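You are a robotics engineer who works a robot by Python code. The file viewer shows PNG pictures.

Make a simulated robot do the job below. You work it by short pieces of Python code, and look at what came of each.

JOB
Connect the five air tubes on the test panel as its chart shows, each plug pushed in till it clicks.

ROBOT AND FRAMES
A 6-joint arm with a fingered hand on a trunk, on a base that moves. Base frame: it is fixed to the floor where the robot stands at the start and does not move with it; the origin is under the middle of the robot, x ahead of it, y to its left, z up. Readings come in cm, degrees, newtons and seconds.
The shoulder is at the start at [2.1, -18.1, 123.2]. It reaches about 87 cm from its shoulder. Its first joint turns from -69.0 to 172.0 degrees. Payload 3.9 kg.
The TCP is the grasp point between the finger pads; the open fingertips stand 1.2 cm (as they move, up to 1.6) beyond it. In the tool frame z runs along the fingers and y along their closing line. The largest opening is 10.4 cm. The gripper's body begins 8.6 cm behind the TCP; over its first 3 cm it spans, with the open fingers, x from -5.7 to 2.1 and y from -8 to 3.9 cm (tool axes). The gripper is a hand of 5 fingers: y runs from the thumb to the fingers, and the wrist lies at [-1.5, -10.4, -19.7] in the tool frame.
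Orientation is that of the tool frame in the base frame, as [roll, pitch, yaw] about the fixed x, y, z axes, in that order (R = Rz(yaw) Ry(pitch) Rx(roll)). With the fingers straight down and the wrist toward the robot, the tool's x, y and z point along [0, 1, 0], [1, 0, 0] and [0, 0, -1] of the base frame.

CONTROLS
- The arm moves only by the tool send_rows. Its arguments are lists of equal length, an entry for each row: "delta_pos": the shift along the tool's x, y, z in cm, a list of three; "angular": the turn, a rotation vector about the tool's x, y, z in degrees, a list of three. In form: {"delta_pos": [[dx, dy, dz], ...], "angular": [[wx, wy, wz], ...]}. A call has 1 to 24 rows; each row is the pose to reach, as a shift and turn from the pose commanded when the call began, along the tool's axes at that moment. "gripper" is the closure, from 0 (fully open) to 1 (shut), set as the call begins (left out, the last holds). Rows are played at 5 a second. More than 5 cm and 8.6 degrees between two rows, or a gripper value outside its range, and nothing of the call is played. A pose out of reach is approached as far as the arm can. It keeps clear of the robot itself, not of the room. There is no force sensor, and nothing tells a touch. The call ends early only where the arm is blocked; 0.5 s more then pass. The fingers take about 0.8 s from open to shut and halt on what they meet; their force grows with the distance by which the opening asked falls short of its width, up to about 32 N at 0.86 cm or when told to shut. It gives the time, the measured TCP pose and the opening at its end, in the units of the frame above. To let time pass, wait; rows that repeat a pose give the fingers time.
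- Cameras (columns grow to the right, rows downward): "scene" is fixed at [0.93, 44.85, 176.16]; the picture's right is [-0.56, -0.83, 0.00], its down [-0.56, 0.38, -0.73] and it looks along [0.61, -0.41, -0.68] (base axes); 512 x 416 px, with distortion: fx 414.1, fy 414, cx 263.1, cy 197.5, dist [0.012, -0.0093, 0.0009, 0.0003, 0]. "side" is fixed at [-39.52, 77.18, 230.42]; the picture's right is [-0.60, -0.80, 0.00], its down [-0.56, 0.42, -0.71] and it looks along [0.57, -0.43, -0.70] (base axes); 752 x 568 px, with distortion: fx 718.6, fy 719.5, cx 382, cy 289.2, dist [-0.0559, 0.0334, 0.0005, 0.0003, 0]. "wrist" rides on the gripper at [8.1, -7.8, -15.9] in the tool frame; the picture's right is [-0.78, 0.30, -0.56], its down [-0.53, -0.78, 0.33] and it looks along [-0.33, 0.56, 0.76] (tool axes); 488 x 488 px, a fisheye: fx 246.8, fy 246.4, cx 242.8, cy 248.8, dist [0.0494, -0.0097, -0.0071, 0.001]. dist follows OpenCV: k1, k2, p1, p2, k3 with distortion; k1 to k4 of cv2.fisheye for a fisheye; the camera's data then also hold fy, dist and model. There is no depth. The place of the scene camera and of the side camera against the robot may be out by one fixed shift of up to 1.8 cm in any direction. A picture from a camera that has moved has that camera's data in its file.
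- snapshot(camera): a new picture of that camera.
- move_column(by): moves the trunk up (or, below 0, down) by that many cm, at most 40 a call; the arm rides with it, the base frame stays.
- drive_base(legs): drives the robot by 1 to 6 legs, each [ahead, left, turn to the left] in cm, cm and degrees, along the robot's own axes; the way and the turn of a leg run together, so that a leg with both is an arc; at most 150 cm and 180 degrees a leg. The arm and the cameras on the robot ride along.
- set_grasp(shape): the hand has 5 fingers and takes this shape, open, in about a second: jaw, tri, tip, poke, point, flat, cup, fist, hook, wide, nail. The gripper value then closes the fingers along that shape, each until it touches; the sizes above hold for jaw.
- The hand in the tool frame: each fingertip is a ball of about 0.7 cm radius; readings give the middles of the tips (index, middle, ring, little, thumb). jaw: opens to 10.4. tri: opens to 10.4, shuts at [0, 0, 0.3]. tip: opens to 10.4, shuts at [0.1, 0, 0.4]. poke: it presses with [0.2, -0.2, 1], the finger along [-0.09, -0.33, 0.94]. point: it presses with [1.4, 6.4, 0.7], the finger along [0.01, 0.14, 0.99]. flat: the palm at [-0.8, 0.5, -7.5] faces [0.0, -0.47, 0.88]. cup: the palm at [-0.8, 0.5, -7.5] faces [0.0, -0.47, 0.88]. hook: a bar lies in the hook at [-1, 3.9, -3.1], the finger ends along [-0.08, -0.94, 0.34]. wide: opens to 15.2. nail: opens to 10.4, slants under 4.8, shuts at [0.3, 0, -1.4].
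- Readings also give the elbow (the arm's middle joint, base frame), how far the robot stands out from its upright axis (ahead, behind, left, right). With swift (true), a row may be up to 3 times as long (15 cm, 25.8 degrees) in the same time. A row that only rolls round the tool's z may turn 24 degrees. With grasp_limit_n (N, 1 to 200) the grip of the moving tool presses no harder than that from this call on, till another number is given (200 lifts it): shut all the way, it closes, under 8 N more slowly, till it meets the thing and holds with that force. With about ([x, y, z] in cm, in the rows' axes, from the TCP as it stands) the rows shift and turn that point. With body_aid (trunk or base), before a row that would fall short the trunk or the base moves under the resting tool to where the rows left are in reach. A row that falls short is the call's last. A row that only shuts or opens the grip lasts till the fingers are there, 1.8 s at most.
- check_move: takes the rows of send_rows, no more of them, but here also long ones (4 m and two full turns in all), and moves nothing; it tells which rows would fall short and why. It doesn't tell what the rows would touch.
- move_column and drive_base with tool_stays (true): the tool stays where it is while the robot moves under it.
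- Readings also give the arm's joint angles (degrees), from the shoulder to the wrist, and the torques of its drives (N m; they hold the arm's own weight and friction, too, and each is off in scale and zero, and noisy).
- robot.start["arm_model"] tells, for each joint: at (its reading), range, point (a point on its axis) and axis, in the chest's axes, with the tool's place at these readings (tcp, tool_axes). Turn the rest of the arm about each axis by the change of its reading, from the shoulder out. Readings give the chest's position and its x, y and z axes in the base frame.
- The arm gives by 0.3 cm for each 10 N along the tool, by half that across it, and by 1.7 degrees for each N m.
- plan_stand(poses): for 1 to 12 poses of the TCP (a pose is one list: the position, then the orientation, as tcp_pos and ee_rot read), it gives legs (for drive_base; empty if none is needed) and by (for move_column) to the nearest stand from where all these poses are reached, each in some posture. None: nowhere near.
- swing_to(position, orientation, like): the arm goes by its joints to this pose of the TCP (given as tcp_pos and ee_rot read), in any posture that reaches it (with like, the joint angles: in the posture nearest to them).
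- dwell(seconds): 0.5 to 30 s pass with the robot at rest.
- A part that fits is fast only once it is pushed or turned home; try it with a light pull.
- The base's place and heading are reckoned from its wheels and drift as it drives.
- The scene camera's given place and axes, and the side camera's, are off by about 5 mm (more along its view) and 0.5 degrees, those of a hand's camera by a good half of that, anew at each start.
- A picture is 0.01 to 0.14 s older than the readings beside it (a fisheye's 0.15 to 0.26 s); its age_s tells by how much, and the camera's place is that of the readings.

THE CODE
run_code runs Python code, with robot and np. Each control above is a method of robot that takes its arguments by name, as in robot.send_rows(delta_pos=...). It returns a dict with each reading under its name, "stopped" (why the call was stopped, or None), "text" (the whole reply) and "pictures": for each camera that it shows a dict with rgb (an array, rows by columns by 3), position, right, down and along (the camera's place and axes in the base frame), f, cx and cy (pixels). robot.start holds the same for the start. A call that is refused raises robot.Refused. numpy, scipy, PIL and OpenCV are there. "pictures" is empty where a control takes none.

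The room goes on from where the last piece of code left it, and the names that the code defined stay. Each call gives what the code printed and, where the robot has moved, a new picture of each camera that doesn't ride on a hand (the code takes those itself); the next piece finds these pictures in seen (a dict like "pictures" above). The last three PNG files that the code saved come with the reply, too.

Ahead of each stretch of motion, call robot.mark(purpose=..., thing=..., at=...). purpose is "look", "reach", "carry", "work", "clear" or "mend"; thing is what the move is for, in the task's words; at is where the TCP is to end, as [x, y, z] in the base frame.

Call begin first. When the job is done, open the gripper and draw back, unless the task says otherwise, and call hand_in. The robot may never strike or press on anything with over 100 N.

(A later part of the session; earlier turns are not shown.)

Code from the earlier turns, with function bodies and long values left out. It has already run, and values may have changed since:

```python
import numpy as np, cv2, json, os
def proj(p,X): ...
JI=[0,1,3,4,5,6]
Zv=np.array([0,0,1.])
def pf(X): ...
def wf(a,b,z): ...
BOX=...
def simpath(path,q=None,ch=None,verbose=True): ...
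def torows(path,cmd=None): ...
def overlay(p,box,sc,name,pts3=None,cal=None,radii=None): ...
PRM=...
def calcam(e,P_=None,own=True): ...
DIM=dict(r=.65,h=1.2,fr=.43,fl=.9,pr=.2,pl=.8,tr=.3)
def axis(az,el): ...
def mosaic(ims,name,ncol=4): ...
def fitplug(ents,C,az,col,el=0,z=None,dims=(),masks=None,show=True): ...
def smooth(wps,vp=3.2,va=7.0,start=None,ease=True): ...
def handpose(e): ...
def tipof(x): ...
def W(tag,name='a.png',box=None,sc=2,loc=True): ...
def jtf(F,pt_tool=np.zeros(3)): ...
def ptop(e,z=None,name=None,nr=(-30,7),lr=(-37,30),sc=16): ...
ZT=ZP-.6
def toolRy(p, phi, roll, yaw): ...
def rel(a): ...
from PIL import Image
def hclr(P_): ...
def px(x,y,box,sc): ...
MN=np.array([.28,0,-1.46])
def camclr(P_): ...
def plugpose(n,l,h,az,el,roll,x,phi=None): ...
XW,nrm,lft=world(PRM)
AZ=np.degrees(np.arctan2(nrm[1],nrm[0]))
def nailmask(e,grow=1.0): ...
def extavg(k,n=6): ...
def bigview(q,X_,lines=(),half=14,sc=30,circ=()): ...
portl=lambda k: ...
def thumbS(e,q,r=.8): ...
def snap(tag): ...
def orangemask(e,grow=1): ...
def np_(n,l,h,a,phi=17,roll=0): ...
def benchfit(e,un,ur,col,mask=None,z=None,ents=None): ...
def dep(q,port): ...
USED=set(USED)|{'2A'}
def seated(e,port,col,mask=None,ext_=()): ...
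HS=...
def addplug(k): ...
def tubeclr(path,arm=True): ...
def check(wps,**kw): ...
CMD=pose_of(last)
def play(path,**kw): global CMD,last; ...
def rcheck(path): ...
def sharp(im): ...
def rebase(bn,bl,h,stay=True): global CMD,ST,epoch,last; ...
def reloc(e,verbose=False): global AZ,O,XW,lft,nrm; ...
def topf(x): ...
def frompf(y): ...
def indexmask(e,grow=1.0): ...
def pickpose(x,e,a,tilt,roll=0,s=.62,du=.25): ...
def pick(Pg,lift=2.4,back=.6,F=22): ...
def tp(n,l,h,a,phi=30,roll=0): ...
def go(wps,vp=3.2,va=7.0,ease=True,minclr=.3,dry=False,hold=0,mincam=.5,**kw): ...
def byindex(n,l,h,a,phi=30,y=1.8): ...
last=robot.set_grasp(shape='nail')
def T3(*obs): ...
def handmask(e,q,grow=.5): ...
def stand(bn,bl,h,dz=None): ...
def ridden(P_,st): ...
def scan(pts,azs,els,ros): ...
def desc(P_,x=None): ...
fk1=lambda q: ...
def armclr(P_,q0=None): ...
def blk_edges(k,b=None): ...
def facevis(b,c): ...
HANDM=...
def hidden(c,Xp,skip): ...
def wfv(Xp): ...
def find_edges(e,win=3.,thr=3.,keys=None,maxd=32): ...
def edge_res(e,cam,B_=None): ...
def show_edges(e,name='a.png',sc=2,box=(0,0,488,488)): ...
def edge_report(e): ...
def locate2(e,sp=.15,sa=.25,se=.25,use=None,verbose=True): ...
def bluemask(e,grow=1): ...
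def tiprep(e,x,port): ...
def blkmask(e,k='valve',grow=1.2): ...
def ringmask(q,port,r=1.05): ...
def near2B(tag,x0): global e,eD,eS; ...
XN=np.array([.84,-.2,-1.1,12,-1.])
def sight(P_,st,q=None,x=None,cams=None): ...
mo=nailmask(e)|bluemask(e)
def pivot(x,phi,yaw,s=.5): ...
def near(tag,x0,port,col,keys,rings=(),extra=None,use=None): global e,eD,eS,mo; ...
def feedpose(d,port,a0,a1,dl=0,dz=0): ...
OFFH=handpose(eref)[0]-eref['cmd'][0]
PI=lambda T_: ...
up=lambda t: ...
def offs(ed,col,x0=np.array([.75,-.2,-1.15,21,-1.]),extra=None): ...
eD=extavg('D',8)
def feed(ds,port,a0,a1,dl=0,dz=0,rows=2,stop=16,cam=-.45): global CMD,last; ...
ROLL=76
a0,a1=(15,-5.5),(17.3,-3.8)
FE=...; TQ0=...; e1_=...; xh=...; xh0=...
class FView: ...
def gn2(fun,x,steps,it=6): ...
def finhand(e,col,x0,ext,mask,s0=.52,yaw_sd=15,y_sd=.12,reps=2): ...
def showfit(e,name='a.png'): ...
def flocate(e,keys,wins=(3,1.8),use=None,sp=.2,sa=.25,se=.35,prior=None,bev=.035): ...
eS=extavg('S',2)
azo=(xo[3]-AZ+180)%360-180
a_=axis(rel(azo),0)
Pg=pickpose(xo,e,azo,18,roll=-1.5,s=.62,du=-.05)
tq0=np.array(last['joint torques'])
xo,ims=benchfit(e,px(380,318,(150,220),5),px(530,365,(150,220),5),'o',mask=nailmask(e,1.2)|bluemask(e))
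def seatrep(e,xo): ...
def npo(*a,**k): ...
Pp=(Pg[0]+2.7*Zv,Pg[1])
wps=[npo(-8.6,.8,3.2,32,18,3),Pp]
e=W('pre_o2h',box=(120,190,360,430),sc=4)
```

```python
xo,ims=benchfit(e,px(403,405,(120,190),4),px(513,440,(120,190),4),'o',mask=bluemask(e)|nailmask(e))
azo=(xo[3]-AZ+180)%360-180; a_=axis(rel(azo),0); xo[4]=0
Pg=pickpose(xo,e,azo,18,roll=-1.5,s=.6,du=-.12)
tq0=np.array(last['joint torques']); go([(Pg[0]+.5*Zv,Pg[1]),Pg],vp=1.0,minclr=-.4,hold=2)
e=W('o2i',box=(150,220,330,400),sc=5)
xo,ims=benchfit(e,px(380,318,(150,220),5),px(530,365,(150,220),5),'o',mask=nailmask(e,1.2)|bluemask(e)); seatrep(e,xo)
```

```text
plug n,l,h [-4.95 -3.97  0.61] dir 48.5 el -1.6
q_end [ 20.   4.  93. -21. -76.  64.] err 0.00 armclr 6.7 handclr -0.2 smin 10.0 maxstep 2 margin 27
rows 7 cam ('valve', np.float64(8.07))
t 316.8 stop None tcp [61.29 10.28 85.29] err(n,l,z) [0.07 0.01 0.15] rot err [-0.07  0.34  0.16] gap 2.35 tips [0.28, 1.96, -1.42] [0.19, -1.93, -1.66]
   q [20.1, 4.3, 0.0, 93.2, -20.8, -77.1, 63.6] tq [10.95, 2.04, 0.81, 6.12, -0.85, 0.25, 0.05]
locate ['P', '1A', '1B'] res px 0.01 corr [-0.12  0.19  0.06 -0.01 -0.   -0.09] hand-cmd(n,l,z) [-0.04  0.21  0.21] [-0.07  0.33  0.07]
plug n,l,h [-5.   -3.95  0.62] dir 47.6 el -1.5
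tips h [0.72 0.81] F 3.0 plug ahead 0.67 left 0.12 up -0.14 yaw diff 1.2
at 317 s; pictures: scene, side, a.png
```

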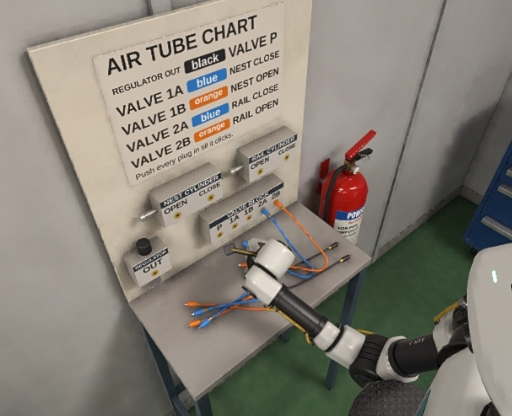

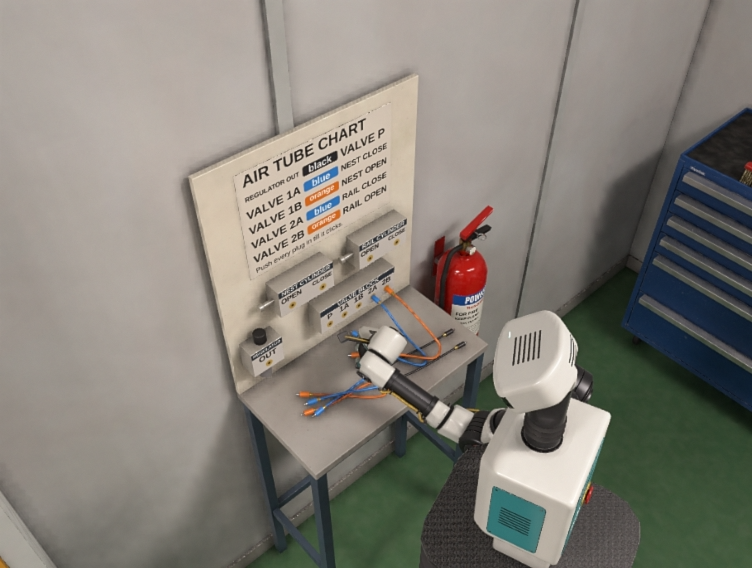

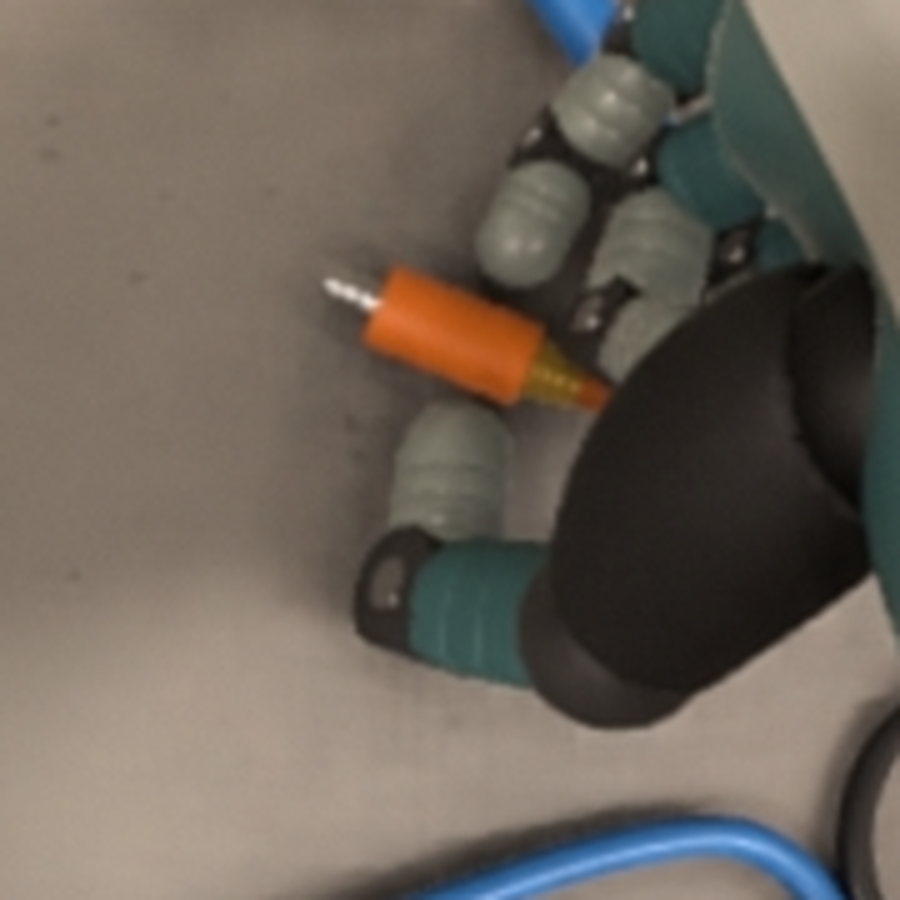

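```python
def fnear(tag,x0,port,col,keys,prior,n=3,use=None,extra=None,exts='SD'):
    global e,eS,eD,mo
    e=snap(tag); e['rings']={}; EX=[extavg(k,n) for k in exts]
    flocate(e,keys,prior=prior,use=use)
    for q in EX: q['mask']=thumbS(e,q,.9)|ringmask(q,port)
    mo=nailmask(e)
    if pf(calcam(e)['position'])[0]>-.3: mo=mo|blkmask(e,keys[0])
    if col!='b': mo=mo|bluemask(e)
    if col!='o': mo=mo|orangemask(e)
    if extra is not None: mo=mo|extra
    x=finhand(e,col,x0,EX,mo); tiprep(e,x,port); e['ext']=EX; hp_,hR=handpose(e); e['err']=pf(hp_+hR@tipof(x))-pf(XW[port]); return x
def angles(x,want,tol=2.0):
    d=np.array(want)-x[3:5]; return tuple(x[3:5]+d*min(1,tol/max(np.linalg.norm(d),1e-6)))
def insert(port,col,x0,keys,prior,a1,roll,use=None,maxoff=.5):
    global xh,xh0,e1_,ROLL,FE,TQ0,a0,NE
    ROLL=roll; x=fnear(port+'_a',x0,port,col,keys,prior,use=use); NE=[e]
    if e['off']>maxoff or np.abs(e['err'][1:]).max()>1.0: return 'first look'
    xh=xh0=x; e1_=e; a0=angles(x,a1); d0=e['err'][0]
    path=[feedpose(d,port,a0,a1) for d in (min(-.6,d0+.4),-.4,-.35,-.35,-.35)]
    if min(camclr(p_)[1] for p_ in path[1:3])<.1: return 'camera'
    play(path); x=fnear(port+'_b',x,port,col,keys,PRM[f"p{e['i']}"],use=use); NE.append(e)
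    if np.abs(e['err'][1:]).max()>.45: return 'second look'
    xh=xh0=x; e1_=e; FE=[]; TQ0=e['tq']
    if np.abs(e['err'][1:]).max()>.12: feed([-.2],port,a0,a1,rows=1)
    if not feed([.1,.4,.7],port,a0,a1,stop=9.8): return 'early force'
    if not feed([1.0,1.3,1.6],port,a0,a1,stop=15): return 'force'
    return 'fed'
port='RO'; xe=np.array([.78,-.3,-1.05,13.5,-6.]); CORR=np.array([-.08,.22,-.13]); R_=toolRy(nrm,15,76,-5.5)
Pend=(XW[port]-1.15*nrm-R_@tipof(xe)-CORR,R_)
P0=(CMD[0]-.12*Zv,CMD[1])
wps=[(P0[0]+2.2*Zv,P0[1]),plugpose(-7,-3.8,9,38,12,10,xe),plugpose(-7,-5.8,17,24,22,36,xe),plugpose(-5.5,-10.5,23,10,13,62,xe),Pend]
path=smooth(wps,3.0,7.5,start=P0); path+=[path[-1]]*2; rows,q=simpath(path); print(len(path),min((camclr(p_) for p_ in path),key=lambda c:c[1]),[round(pf(p_[0])[2],1) for p_ in path[:4]]); t=rcheck(path)
assert rows[:,9].min()>2.5 and rows[:,6].max()<.3 and 'every row' in t
play([P0]); play([P0],gripper=1.0,grasp_limit_n=5); eb=snap('g5')
res=None
if np.linalg.norm(eb['tips'][0]-eb['tips'][4])>1.9:
    robot.mark(purpose='carry',thing='orange tube plug to RAIL OPEN',at=[float(v) for v in Pend[0]])
    play(path,gripper=1.0,grasp_limit_n=20)
    robot.mark(purpose='work',thing='orange tube plug into RAIL OPEN',at=[float(v) for v in Pend[0]+2.1*nrm])
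    res=insert(port,'o',xe,['rail'],np.r_[CORR,0,0,0],(17.3,-3.8),76)
print(res); mosaic([v.show(C,a,DIM,400) for q in NE for v,C,a in q['views']],'a.png',3)
eS=extavg('S',4); mosaic([cv2.resize(bigview(eS,XW[port]-1.5*nrm,portl(port),half=14,sc=22),(616,616))],'b.png')
```

```text
q_end [  46.   52.   86.   84. -107.  138.] err 0.00 armclr 7.0 handclr 0.4 smin 5.7 maxstep 14 margin 5
18 ('panel', np.float64(1.78)) [np.float64(85.7), np.float64(87.6), np.float64(90.0), np.float64(92.3)]
check: every row is in reach | fingertips at the last pose, as now bent (base frame): [[63.6, 0.5, 109.5], [62.2, -1.9, 112.6], [60.4, -2.3, 113.1], [59.2, -2.7, 113.4], [63.7, 1.3, 113.2]]
t 317.5 stop None tcp [61.25 10.26 85.31] err(n,l,z) [ 0.03 -0.01  0.29] rot err [-0.07  0.34  0.16] gap 2.31 tips [0.28, 1.96, -1.42] [0.33, -1.88, -1.56]
   q [20.1, 4.3, 0.0, 93.2, -20.7, -77.0, 63.6] tq [10.25, 1.88, 0.89, 5.12, -0.6, -0.04, -0.06]
t 318.8 stop None tcp [61.27 10.33 85.3 ] err(n,l,z) [0.05 0.06 0.28] rot err [-0.07  0.34  0.16] gap 0.96 tips [0.34, 1.0, -1.44] [0.33, -1.27, -1.6]
   q [20.0, 4.2, 0.0, 93.1, -20.8, -76.9, 63.7] tq [10.86, 1.44, 0.68, 5.81, -1.06, 0.33, 0.07]
t 322.5 stop None tcp [ 63.81   2.28 110.93] err(n,l,z) [ 0.2  -0.02 -0.03] rot err [ 0.19  0.4  -0.08] gap 0.62 tips [0.32, 0.85, -1.35] [0.37, -1.28, -1.45]
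   q [46.0, 51.2, 0.0, 86.6, 83.4, -107.7, 139.2] tq [12.97, 9.77, 0.71, 4.87, -0.15, 0.47, 0.1]
flocate n 42 corr [-0.13  0.19 -0.25  0.4   0.14  0.16] hand-cmd [ 0.02  0.25 -0.16] sd [0.04 0.02 0.04]
RO_a C [ 0.95 -0.25 -1.3 ] phi 13.8 yaw -2.7 s 0.61 off -0.04 rms 1.68 tip [ 2.98 -0.35 -0.8 ]
tip-port [-0.98 -0.29 -0.19] dir left -1.7 up -2.8 deg
t 324.4 stop None tcp [ 64.31   2.63 111.05] err(n,l,z) [ 0.08 -0.01  0.01] rot err [-0.21  0.29  0.17] gap 0.63 tips [0.32, 0.85, -1.35] [0.35, -1.31, -1.48]
   q [45.7, 50.6, 0.0, 87.1, 81.7, -106.0, 137.7] tq [13.44, 9.46, 0.89, 4.7, -0.15, 0.51, 0.12]
flocate n 40 corr [-0.14  0.29 -0.19  0.    0.03 -0.11] hand-cmd [-0.01  0.3  -0.18] sd [0.04 0.04 0.06]
RO_b C [ 0.93 -0.31 -1.35] phi 11.9 yaw -6.5 s 0.61 off -0.06 rms 1.47 tip [ 2.98 -0.55 -0.92]
tip-port [-0.41 -0.01  0.24] dir left -2.8 up 3.8 deg
d -0.20 hand [-0.19  0.03  0.03] dtq [ 0.41 -0.09  0.16  0.02 -0.06 -0.02] F -0.3 tips [ 0.32  0.85 -1.35] [ 0.35 -1.31 -1.48] None
d 0.10 hand [0.05 0.12 0.04] dtq [ 0.33  0.21 -0.01  0.04  0.14  0.01] F 0.8 tips [ 0.32  0.85 -1.35] [ 0.35 -1.31 -1.48] None
d 0.40 hand [0.31 0.08 0.07] dtq [ 1.45 -0.04 -0.13 -0.3   0.57  0.06] F 3.3 tips [ 0.32  0.85 -1.35] [ 0.24 -1.17 -1.58] None
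d 0.70 hand [ 0.31 -0.   -0.02] dtq [ 3.28 -0.18  0.18 -0.5   1.55  0.1 ] F 8.9 tips [ 0.55  0.91 -1.3 ] [ 0.24 -1.17 -1.58] None
d 1.00 hand [ 0.44 -0.12  0.07] dtq [ 3.2   0.07  0.33 -0.8   2.2   0.18] F 12.6 tips [ 0.55  0.91 -1.3 ] [ 0.24 -1.17 -1.58] None
d 1.30 hand [ 0.63 -0.18  0.14] dtq [ 4.75 -0.39 -0.09 -1.17  2.56  0.17] F 14.7 tips [ 0.42  0.87 -1.3 ] [ 0.24 -1.17 -1.58] None
d 1.60 hand [ 1.12 -0.25  0.15] dtq [ 3.67  0.72  0.27 -1.03  2.69  0.26] F 15.3 tips [ 0.42  0.87 -1.3 ] [ 0.09 -1.2  -1.58] None
force
at 329 s; pictures: scene, side, a.png, b.png
```

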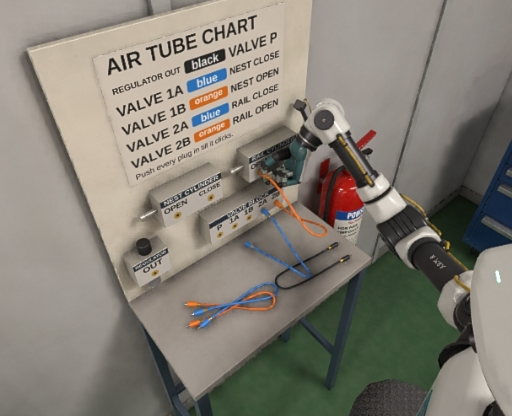

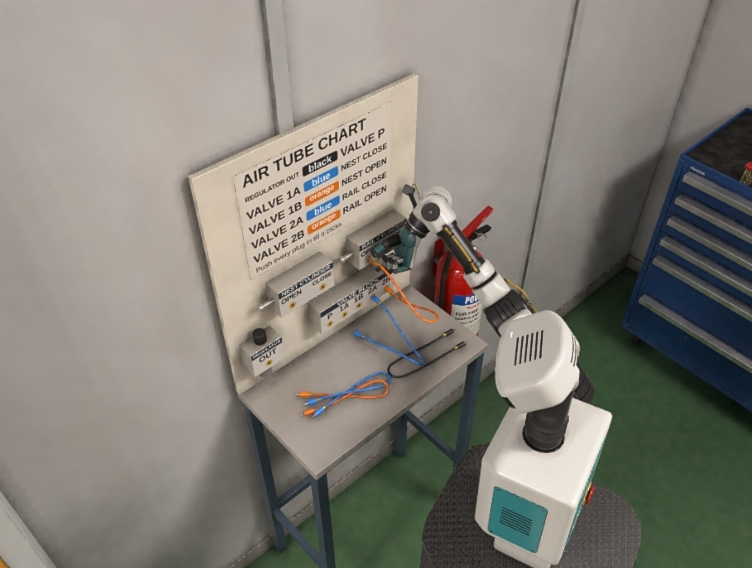

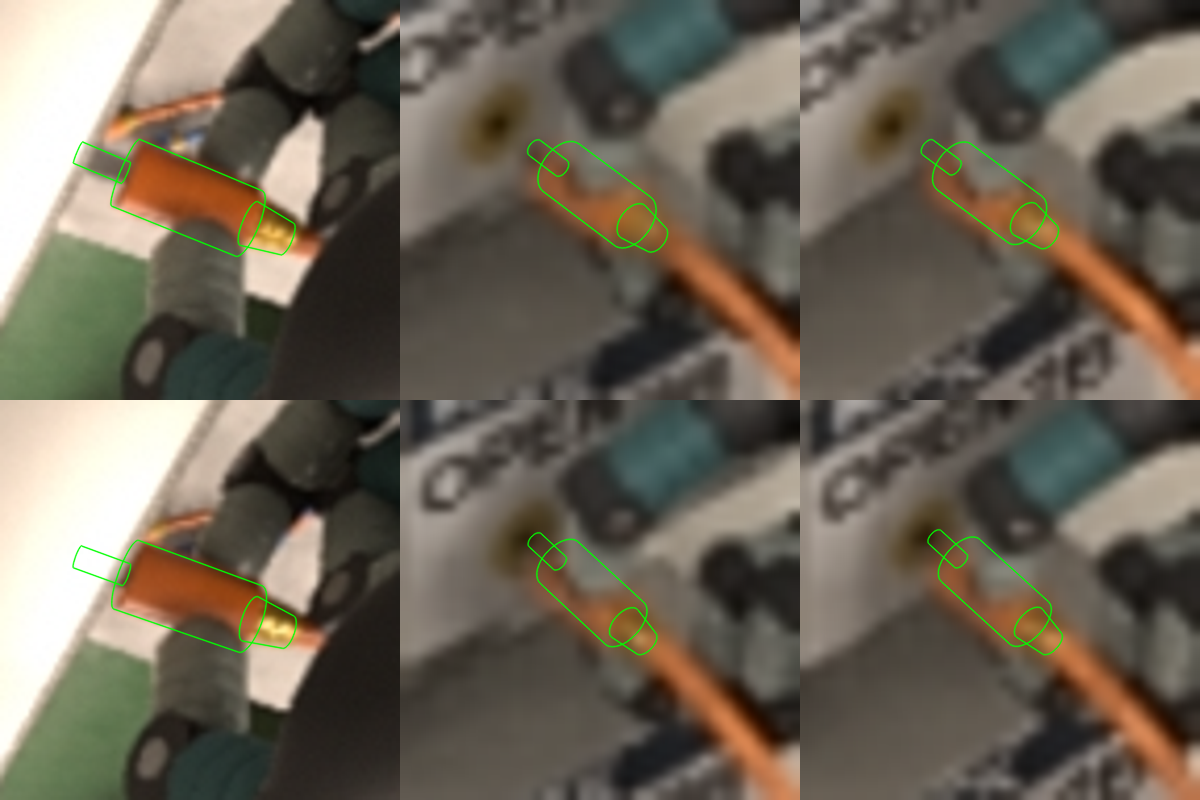

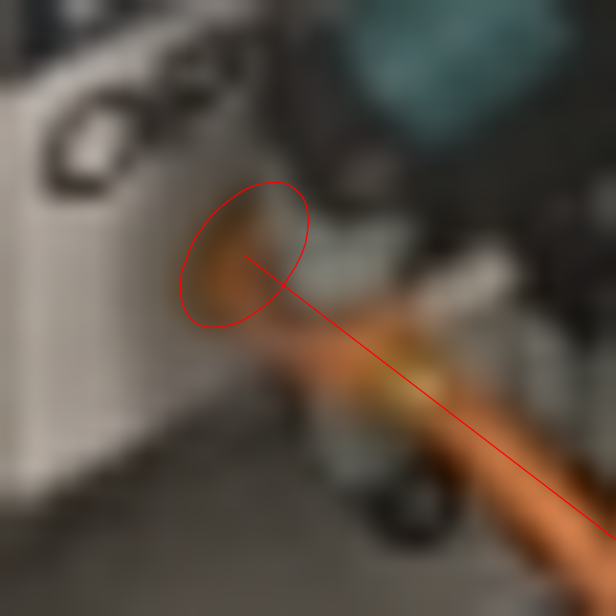

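```python
x=fnear('RO_in',xh0,'RO','o',['rail'],PRM[f"p{e1_['i']}"],n=6); showfit(e); hp_,hR=handpose(e); print(camclr((hp_,hR))); hclr((hp_,hR))
```

```text
flocate n 29 corr [-0.12  0.27 -0.19  0.02  0.07 -0.18] hand-cmd [-0.45  0.26 -0.19] sd [0.06 0.04 0.06]
RO_in C [ 0.72 -0.34 -1.45] phi 15.4 yaw -10.6 s 0.47 off -0.13 rms 1.12 tip [ 2.71 -0.72 -0.9 ]
tip-port [ 0.9  -0.12  0.32] dir left -0.3 up 6.7 deg
('panel', np.float64(0.5))
panel 0 0.85 [  2.4  -28.34 123.  ]
rail 11 0.27 [ -1.27 -13.19 115.43]
at 329 s; pictures: a.png
```

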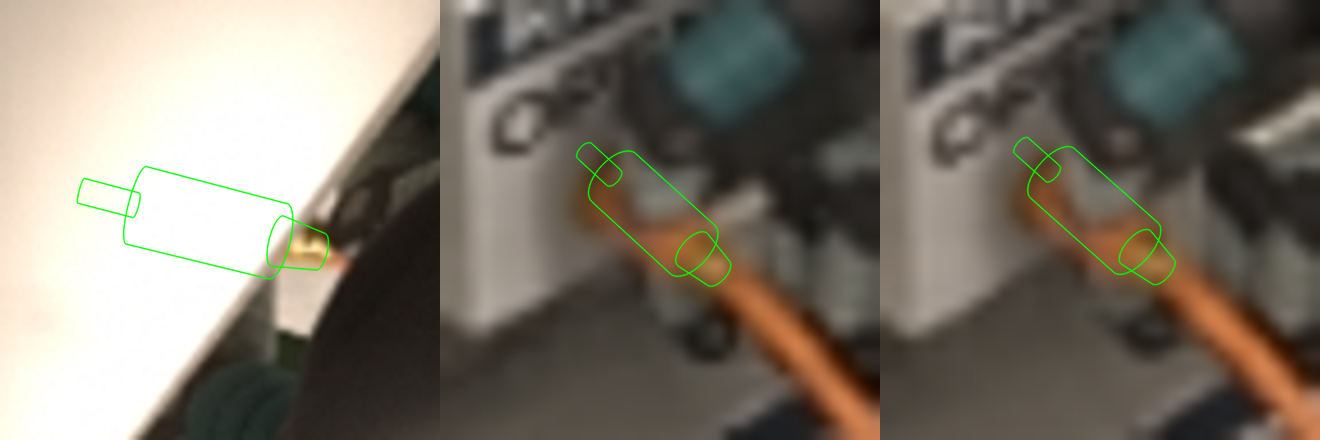

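```python
def pull(port,steps=(-.5,-.85,-1.1)):
    global last,CMD,PIN
    PIN=(CMD[0].copy(),CMD[1].copy()); out=[]
    for d in steps:
        P_=(PIN[0]+d*nrm,PIN[1]); last=robot.send_rows(**torows([P_]*2)); CMD=(P_[0].copy(),P_[1].copy()); q=snap(f'{port}_pull{d}'); FE.append(q)
        J=jtf(-nrm); dt=(q['tq']-TQ0)[JI]; k=np.argmax(np.abs(J[3:]))+3; F_=-dt[k]/J[k]; out.append(F_)
        print('back %.2f'%d,'hand',dep(q,port).round(2),'dtq',dt.round(2),'F %.1f'%F_,'tips',q['tips'][0],q['tips'][4],last['stopped'])
        if F_<-3.8: break
    return out
pull(port); x=fnear('RO_pull',x,'RO','o',['rail'],PRM[f"p{e1_['i']}"],n=4); showfit(e)
```

```text
back -0.50 hand [ 0.9  -0.18  0.18] dtq [ 2.38 -1.    0.08 -0.57  0.73  0.09] F 4.2 tips [ 0.42  0.87 -1.3 ] [ 0.23 -1.23 -1.7 ] None
back -0.85 hand [ 0.91 -0.1   0.23] dtq [-0.75  0.2  -0.23  0.05 -0.55  0.04] F -3.2 tips [ 0.42  0.87 -1.3 ] [ 0.39 -1.19 -1.6 ] None
back -1.10 hand [ 0.94 -0.15  0.23] dtq [-1.53  0.36  0.43  0.46 -1.21  0.01] F -7.1 tips [ 0.42  0.87 -1.3 ] [ 0.47 -1.37 -1.58] None
flocate n 33 corr [-0.22  0.3  -0.15 -0.17  0.08 -0.07] hand-cmd [ 0.36  0.35 -0.14] sd [0.05 0.02 0.05]
RO_pull C [ 0.97 -0.35 -1.42] phi 12.9 yaw -5.1 s 0.52 off -0.10 rms 1.61 tip [ 3.   -0.54 -0.95]
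tip-port [ 0.86 -0.21  0.22] dir left -4.1 up 2.4 deg
at 331 s; pictures: scene, side, a.png
```

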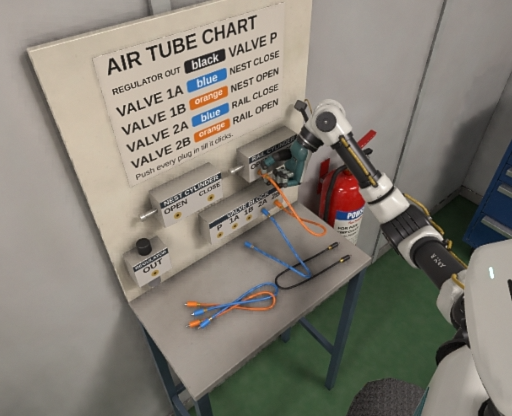

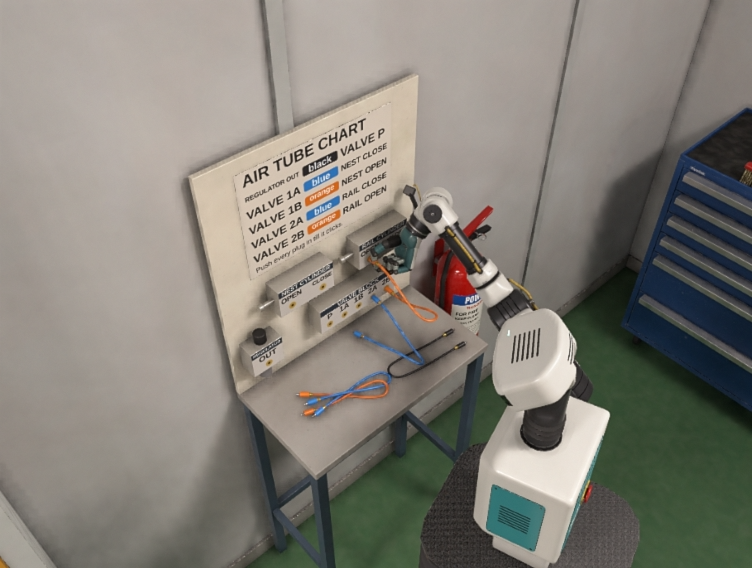

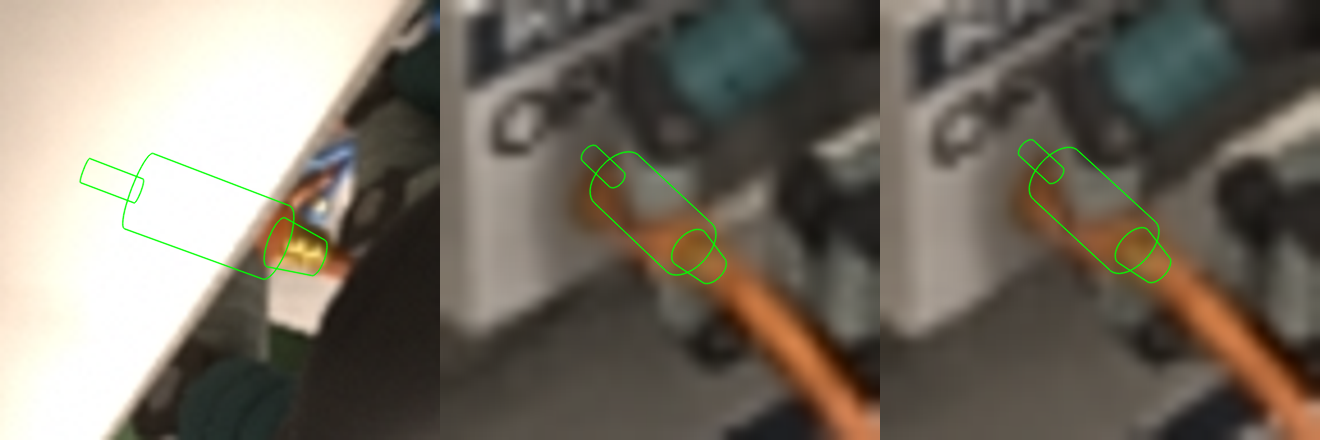

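```python
def release(port,back=-.72,out=2.6,bk=.5):
    P_=(PIN[0]+back*nrm,PIN[1]); w1=(P_[0]-out*P_[1][:,2]-bk*nrm,P_[1])
    robot.mark(purpose='clear',thing=f'plug in port {port}',at=[float(v) for v in w1[0]])
    play([P_]); play([P_],gripper=.76,grasp_limit_n=200); play(smooth([w1],1.4,7,ease=False)+[w1]); USED.add(port); addplug(port)
release('RO')
e=snap('ROafter'); e['rings']={}; eS=extavg('S',4); eD=extavg('D',4); flocate(e,['rail'],prior=PRM[f"p{e1_['i']}"])
ims=seated(e,'RO','o',blkmask(e,'rail')|bluemask(e)|HANDM,[eS,eD]); mosaic(ims,'a.png')
overlay(eS,(220,150,370,300),7,'b.png'); overlay(eD,(330,240,480,390),7,'c.png')
```

```text
t 331.6 stop None tcp [ 65.76   2.72 111.05] err(n,l,z) [0.21 0.05 0.07] rot err [0.07 0.08 0.14] gap 0.6 tips [0.42, 0.87, -1.3] [0.47, -1.37, -1.58]
   q [47.9, 48.6, 0.0, 84.5, 78.4, -106.4, 137.4] tq [14.05, 9.79, 0.65, 4.13, -0.26, -0.05, 0.16]
t 332.9 stop None tcp [ 65.67   2.63 110.97] err(n,l,z) [ 0.11 -0.03 -0.01] rot err [ 0.09  0.17 -0.26] gap 2.64 tips [0.17, 2.02, -1.42] [0.18, -2.01, -1.5]
   q [47.9, 48.6, 0.0, 84.4, 78.4, -106.4, 137.4] tq [14.25, 8.79, 0.89, 4.78, -0.1, 0.39, 0.1]
t 334.0 stop None tcp [ 64.62   0.39 111.49] err(n,l,z) [ 0.11  0.25 -0.14] rot err [ 0.09  0.17 -0.26] gap 2.56 tips [0.17, 2.02, -1.42] [0.18, -2.01, -1.5]
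   q [45.3, 54.0, 0.0, 85.7, 83.9, -104.8, 137.2] tq [13.25, 9.76, 0.99, 4.14, -0.22, 0.29, 0.07]
flocate n 42 corr [-0.14  0.1   0.02 -0.12 -0.04  0.1 ] hand-cmd [-0.04  0.33 -0.15] sd [0.04 0.03 0.05]
RO nose-port (n,l,z) [-0.15 -0.02  0.08] dir -1.1 el 5.8
at 334 s; pictures: scene, side, a.png, b.png, c.png
```

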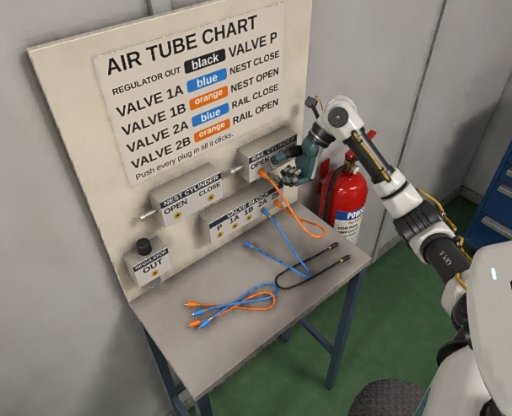

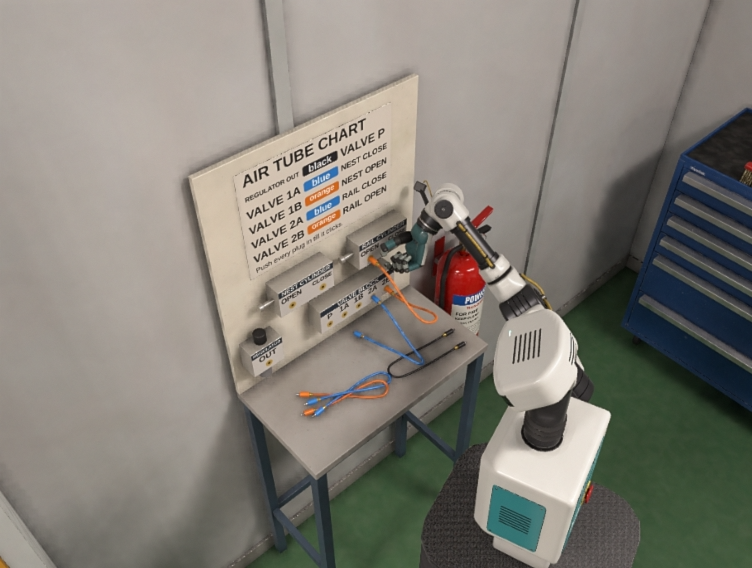

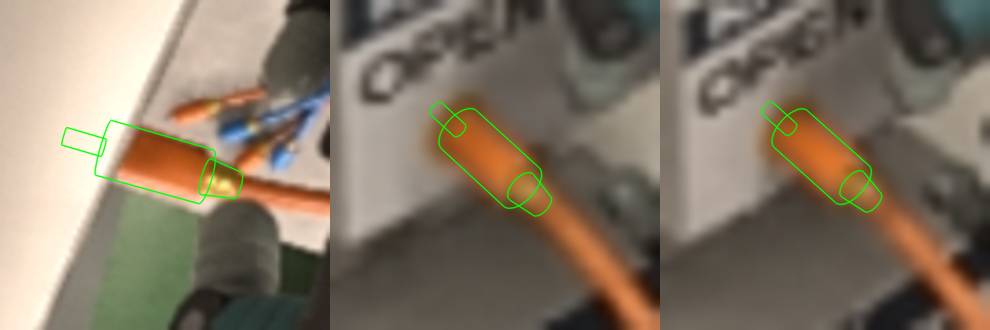

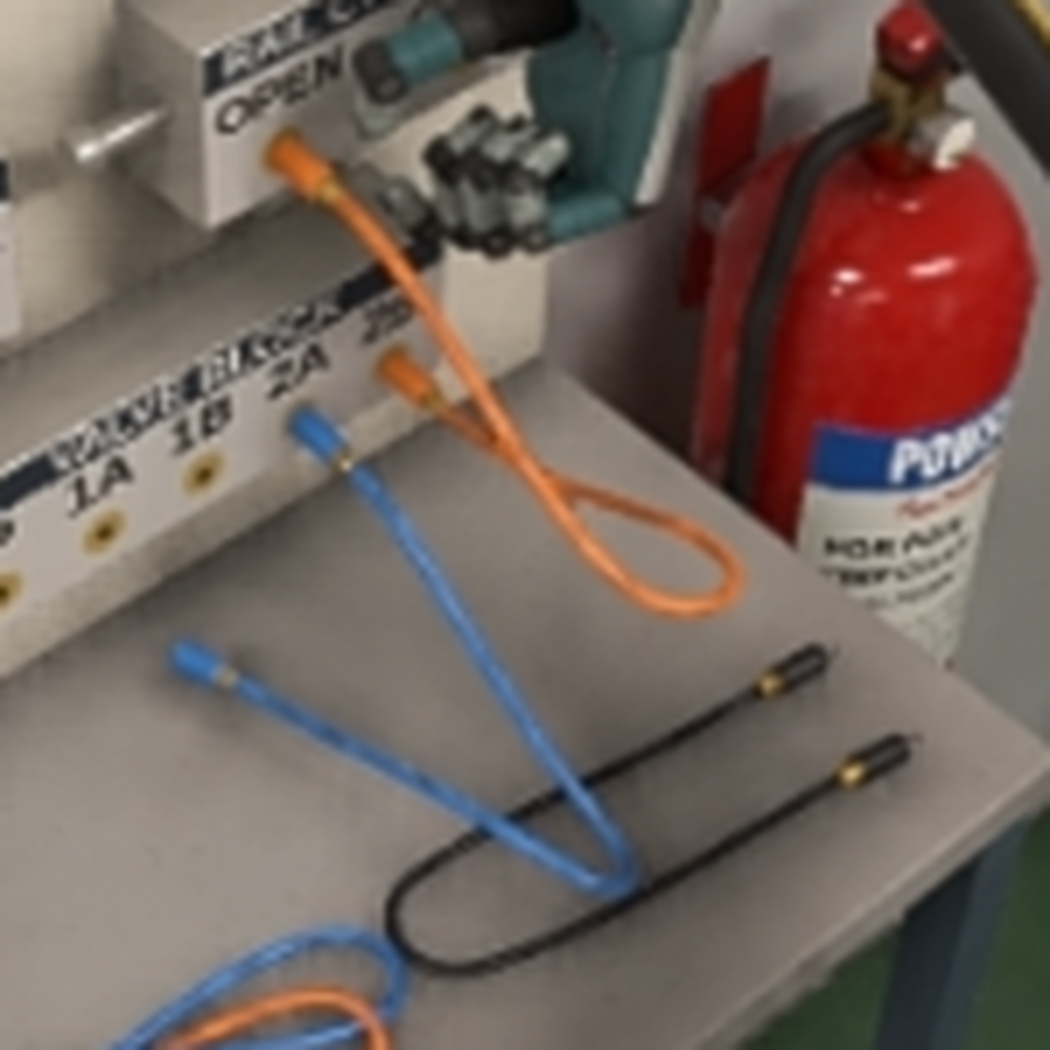

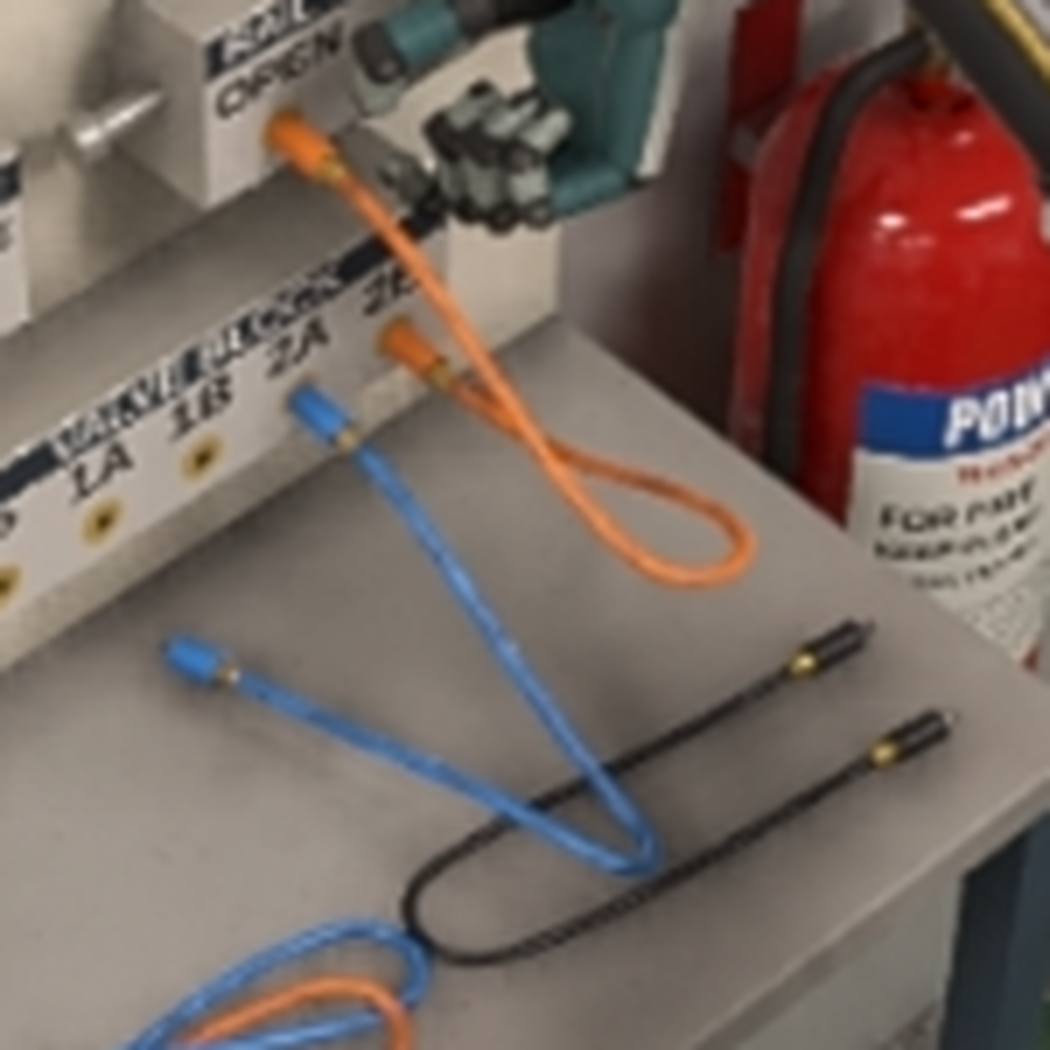

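```python
import inspect
print(DIM,XN,xe,CORR,BOX.keys(),MN)
S=extavg('S',6); D=extavg('D',6)
Image.fromarray(cv2.resize(S['rgb'],None,fx=2,fy=2,interpolation=cv2.INTER_CUBIC)).save('a.png')
ptop(S,name='b.png')
Image.fromarray(cv2.resize(D['rgb'],None,fx=1.5,fy=1.5,interpolation=cv2.INTER_CUBIC)).save('c.png')
```

```text
{'r': 0.63, 'h': 1.2, 'fr': 0.42, 'fl': 0.77, 'pr': 0.2, 'pl': 0.9, 'tr': 0.26, 'fr2': 0.31} [ 0.84 -0.2  -1.1  12.   -1.  ] [ 0.78 -0.3  -1.05 13.5  -6.  ] [-0.08  0.22 -0.13] dict_keys(['table', 'panel', 'wall', 'valve', 'reg', 'knob', 'nest', 'rail', 'rod1', 'rod2', 'ext', 'plug2A', 'plug2B', 'plugRO']) [ 0.28  0.   -1.46]
at 334 s; pictures: a.png, b.png, c.png
```

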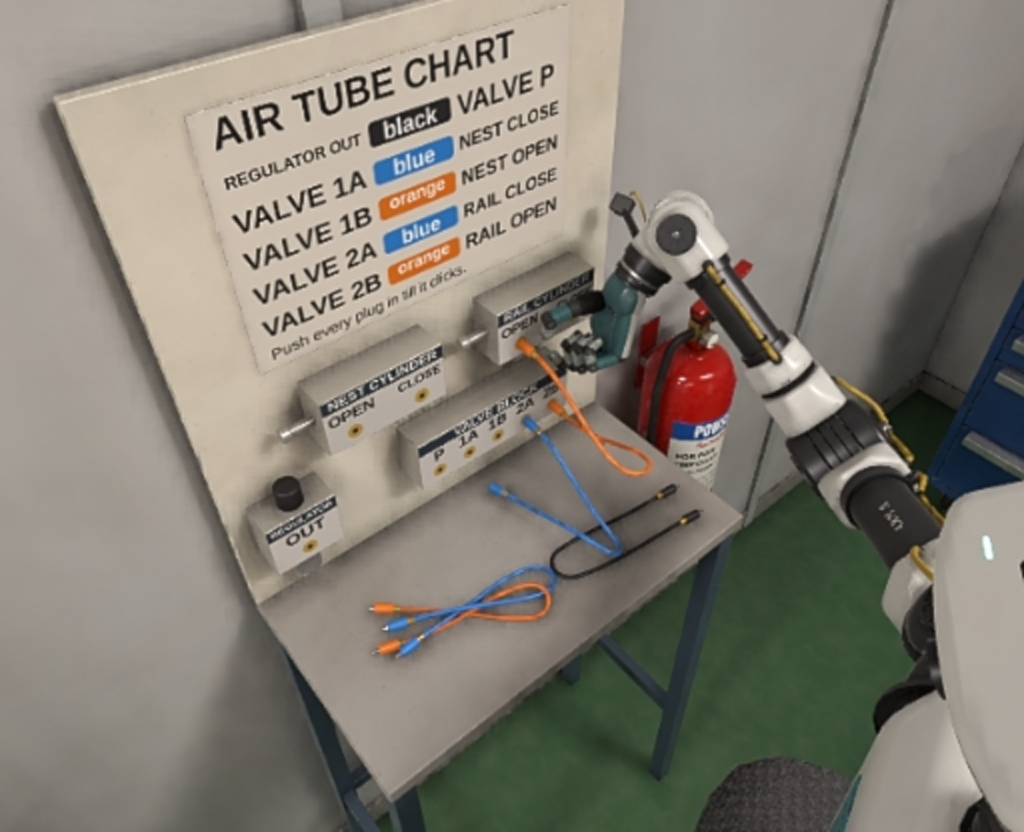

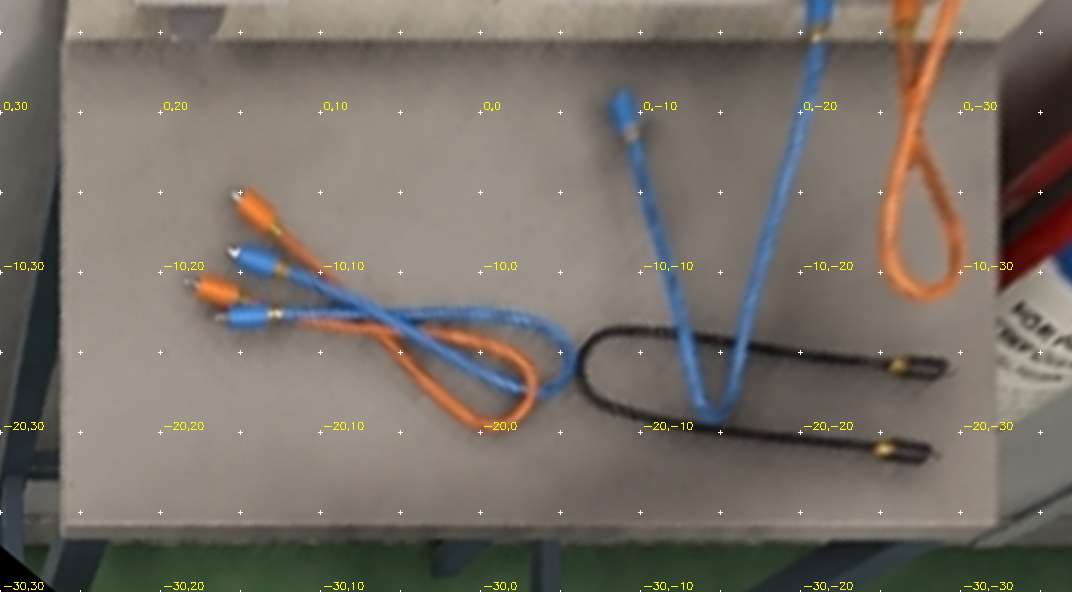

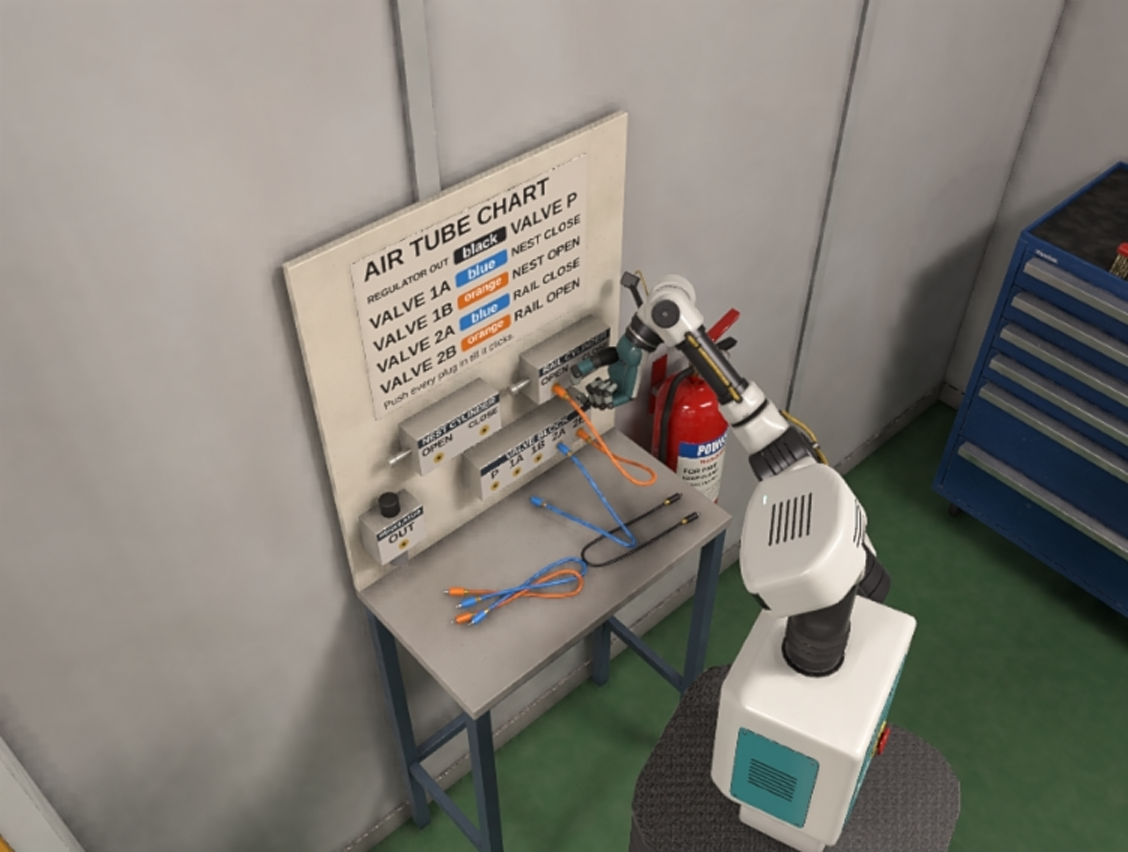

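```python
print(HS)
for k,b in BOX.items(): print(k,(np.array(b)-[0,0,ZT]).round(1).tolist())
print(last['text'])
```

```text
[[  8.45  -8.3  -16.65   1.3 ]
 [  4.    -8.3  -16.7    1.  ]
 [ -1.5   -7.1  -15.3    3.6 ]
 [ -1.5   -4.5  -12.     3.8 ]
 [ -3.3   -1.   -10.3    2.5 ]
 [  0.    -1.   -10.3    2.4 ]
 [  0.8    2.    -8.     1.5 ]
 [ -1.7    2.    -8.     1.7 ]
 [ -4.5    1.    -8.5    1.4 ]
 [  0.    -3.8   -6.8    1.9 ]
 [  0.2   -4.2   -4.2    1.1 ]
 [  0.3   -4.3   -1.9    1.  ]
 [  0.3    3.7   -2.3    0.85]
 [  0.5    4.5   -4.6    1.  ]
 [ -1.     0.3   -2.9    0.85]
 [ -1.1    3.6   -3.9    1.  ]
 [ -2.7    0.3   -3.7    0.85]
 [ -2.9    3.5   -4.6    1.  ]
 [ -4.     0.5   -4.8    0.8 ]
 [ -4.4    2.9   -5.4    0.9 ]
 [ -2.5   -0.7   -5.5    0.7 ]
 [ -3.6   -0.8   -6.2    0.7 ]]
table [[-25.4, -32.4, -6.1], [4.6, 26.0, 0.0]]
panel [[4.6, -32.5, -86.1], [20.0, 26.0, 65.9]]
wall [[8.0, -300.0, -86.1], [30.0, 300.0, 213.9]]
valve [[0.0, -22.1, 9.4], [5.0, 2.9, 17.5]]
reg [[0.0, 14.9, 9.4], [5.0, 22.7, 17.5]]
knob [[0.5, 17.0, 4.1], [4.5, 21.0, 20.6]]
nest [[0.0, -2.1, 23.3], [5.0, 13.8, 31.4]]
rail [[0.0, -26.0, 23.3], [5.0, -10.1, 31.4]]
rod1 [[1.7, 13.0, 25.6], [3.2, 18.0, 27.6]]
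rod2 [[1.7, -11.0, 25.6], [3.2, -6.0, 27.6]]
ext [[-12.0, -54.0, -46.1], [8.0, -38.0, 13.9]]
plug2A [[-3.2, -15.1, 10.7], [0.0, -13.9, 11.9]]
plug2B [[-3.2, -19.9, 10.7], [0.0, -18.7, 11.9]]
plugRO [[-3.2, -14.3, 24.7], [0.0, -13.1, 25.9]]
clock: 334.0
tcp_pos: [64.62, 0.39, 111.49]
ee_rot: [-104.4, -0.5, -12.0]
finger_gap: 2.56
shape: nail
fingertips: [[0.17, 2.02, -1.42], [-0.83, -0.32, -4.72], [-2.45, -0.67, -5.46], [-3.55, -0.87, -6.23], [0.18, -2.01, -1.5]]
joint angles: [45.3, 54.0, 0.0, 85.7, 83.9, -104.8, 137.2]
joint torques: [13.25, 9.76, 0.99, 4.14, -0.22, 0.29, 0.07]
elbow: [31.72, -17.05, 111.39]
joints allow a turn about the tool's z of: [10.0, -40.0]
trunk travel left (down, up): [-33.8, 11.9]
robot x, y, heading: [-2.55, 16.65, 24.4]
stands out: [55.3, 32.1, 28.6, 59.9]
chest position: [-4.09, 15.52, 123.47]
chest axes: [[0.9109, 0.4108, -0.0394], [-0.411, 0.9116, 0.0039], [0.0376, 0.0127, 0.9992]]
at 334 s; pictures: none, as the robot has not moved
```

```python
S=extavg('S',10); D=extavg('D',10)
X0=wf(0,-9.6,ZT+1)
print(proj(calcam(S),X0),proj(calcam(D),X0))
best=None
x,sd,ims=fitplug([S,D],X0,rel(12),'b',el=-15)
x,sd,ims=fitplug([S,D],x[:3],x[3],'b',el=x[4])
print(pf(x[:3])-[0,0,ZT],x[3]-AZ,x[4],sd)
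mosaic(ims,'a.png')
Image.fromarray(np.hstack([bigview(S,X0,half=20,sc=15),bigview(D,X0,half=20,sc=15)])).save('b.png')
for az in (10,15,20,25,30):
    print(az,[ (t,camclr(np_(-0.6,-9.8,.7,az,t))) for t in (14,18,20,22,26)])
```

```text
[[249.43 242.27]] [[359.   331.67]]
[ 0.02 -9.28  0.47] 9.66542093450591 -9.242057543457433 [0.02 0.01 0.02 0.25 0.31]
10 [(14, ('valve', np.float64(-1.82))), (18, ('valve', np.float64(-1.53))), (20, ('valve', np.float64(-1.13))), (22, ('valve', np.float64(-0.78))), (26, ('valve', np.float64(-0.23)))]
15 [(14, ('valve', np.float64(-1.73))), (18, ('valve', np.float64(-1.06))), (20, ('valve', np.float64(-0.84))), (22, ('valve', np.float64(-0.44))), (26, ('valve', np.float64(0.16)))]
20 [(14, ('valve', np.float64(-1.3))), (18, ('valve', np.float64(-0.7))), (20, ('valve', np.float64(-0.47))), (22, ('valve', np.float64(-0.15))), (26, ('valve', np.float64(0.81)))]
25 [(14, ('valve', np.float64(-1.04))), (18, ('valve', np.float64(-0.42))), (20, ('valve', np.float64(-0.13))), (22, ('valve', np.float64(0.4))), (26, ('valve', np.float64(1.46)))]
30 [(14, ('valve', np.float64(-0.78))), (18, ('valve', np.float64(0.09))), (20, ('valve', np.float64(0.59))), (22, ('valve', np.float64(1.09))), (26, ('valve', np.float64(2.1)))]
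at 334 s; pictures: a.png, b.png
```

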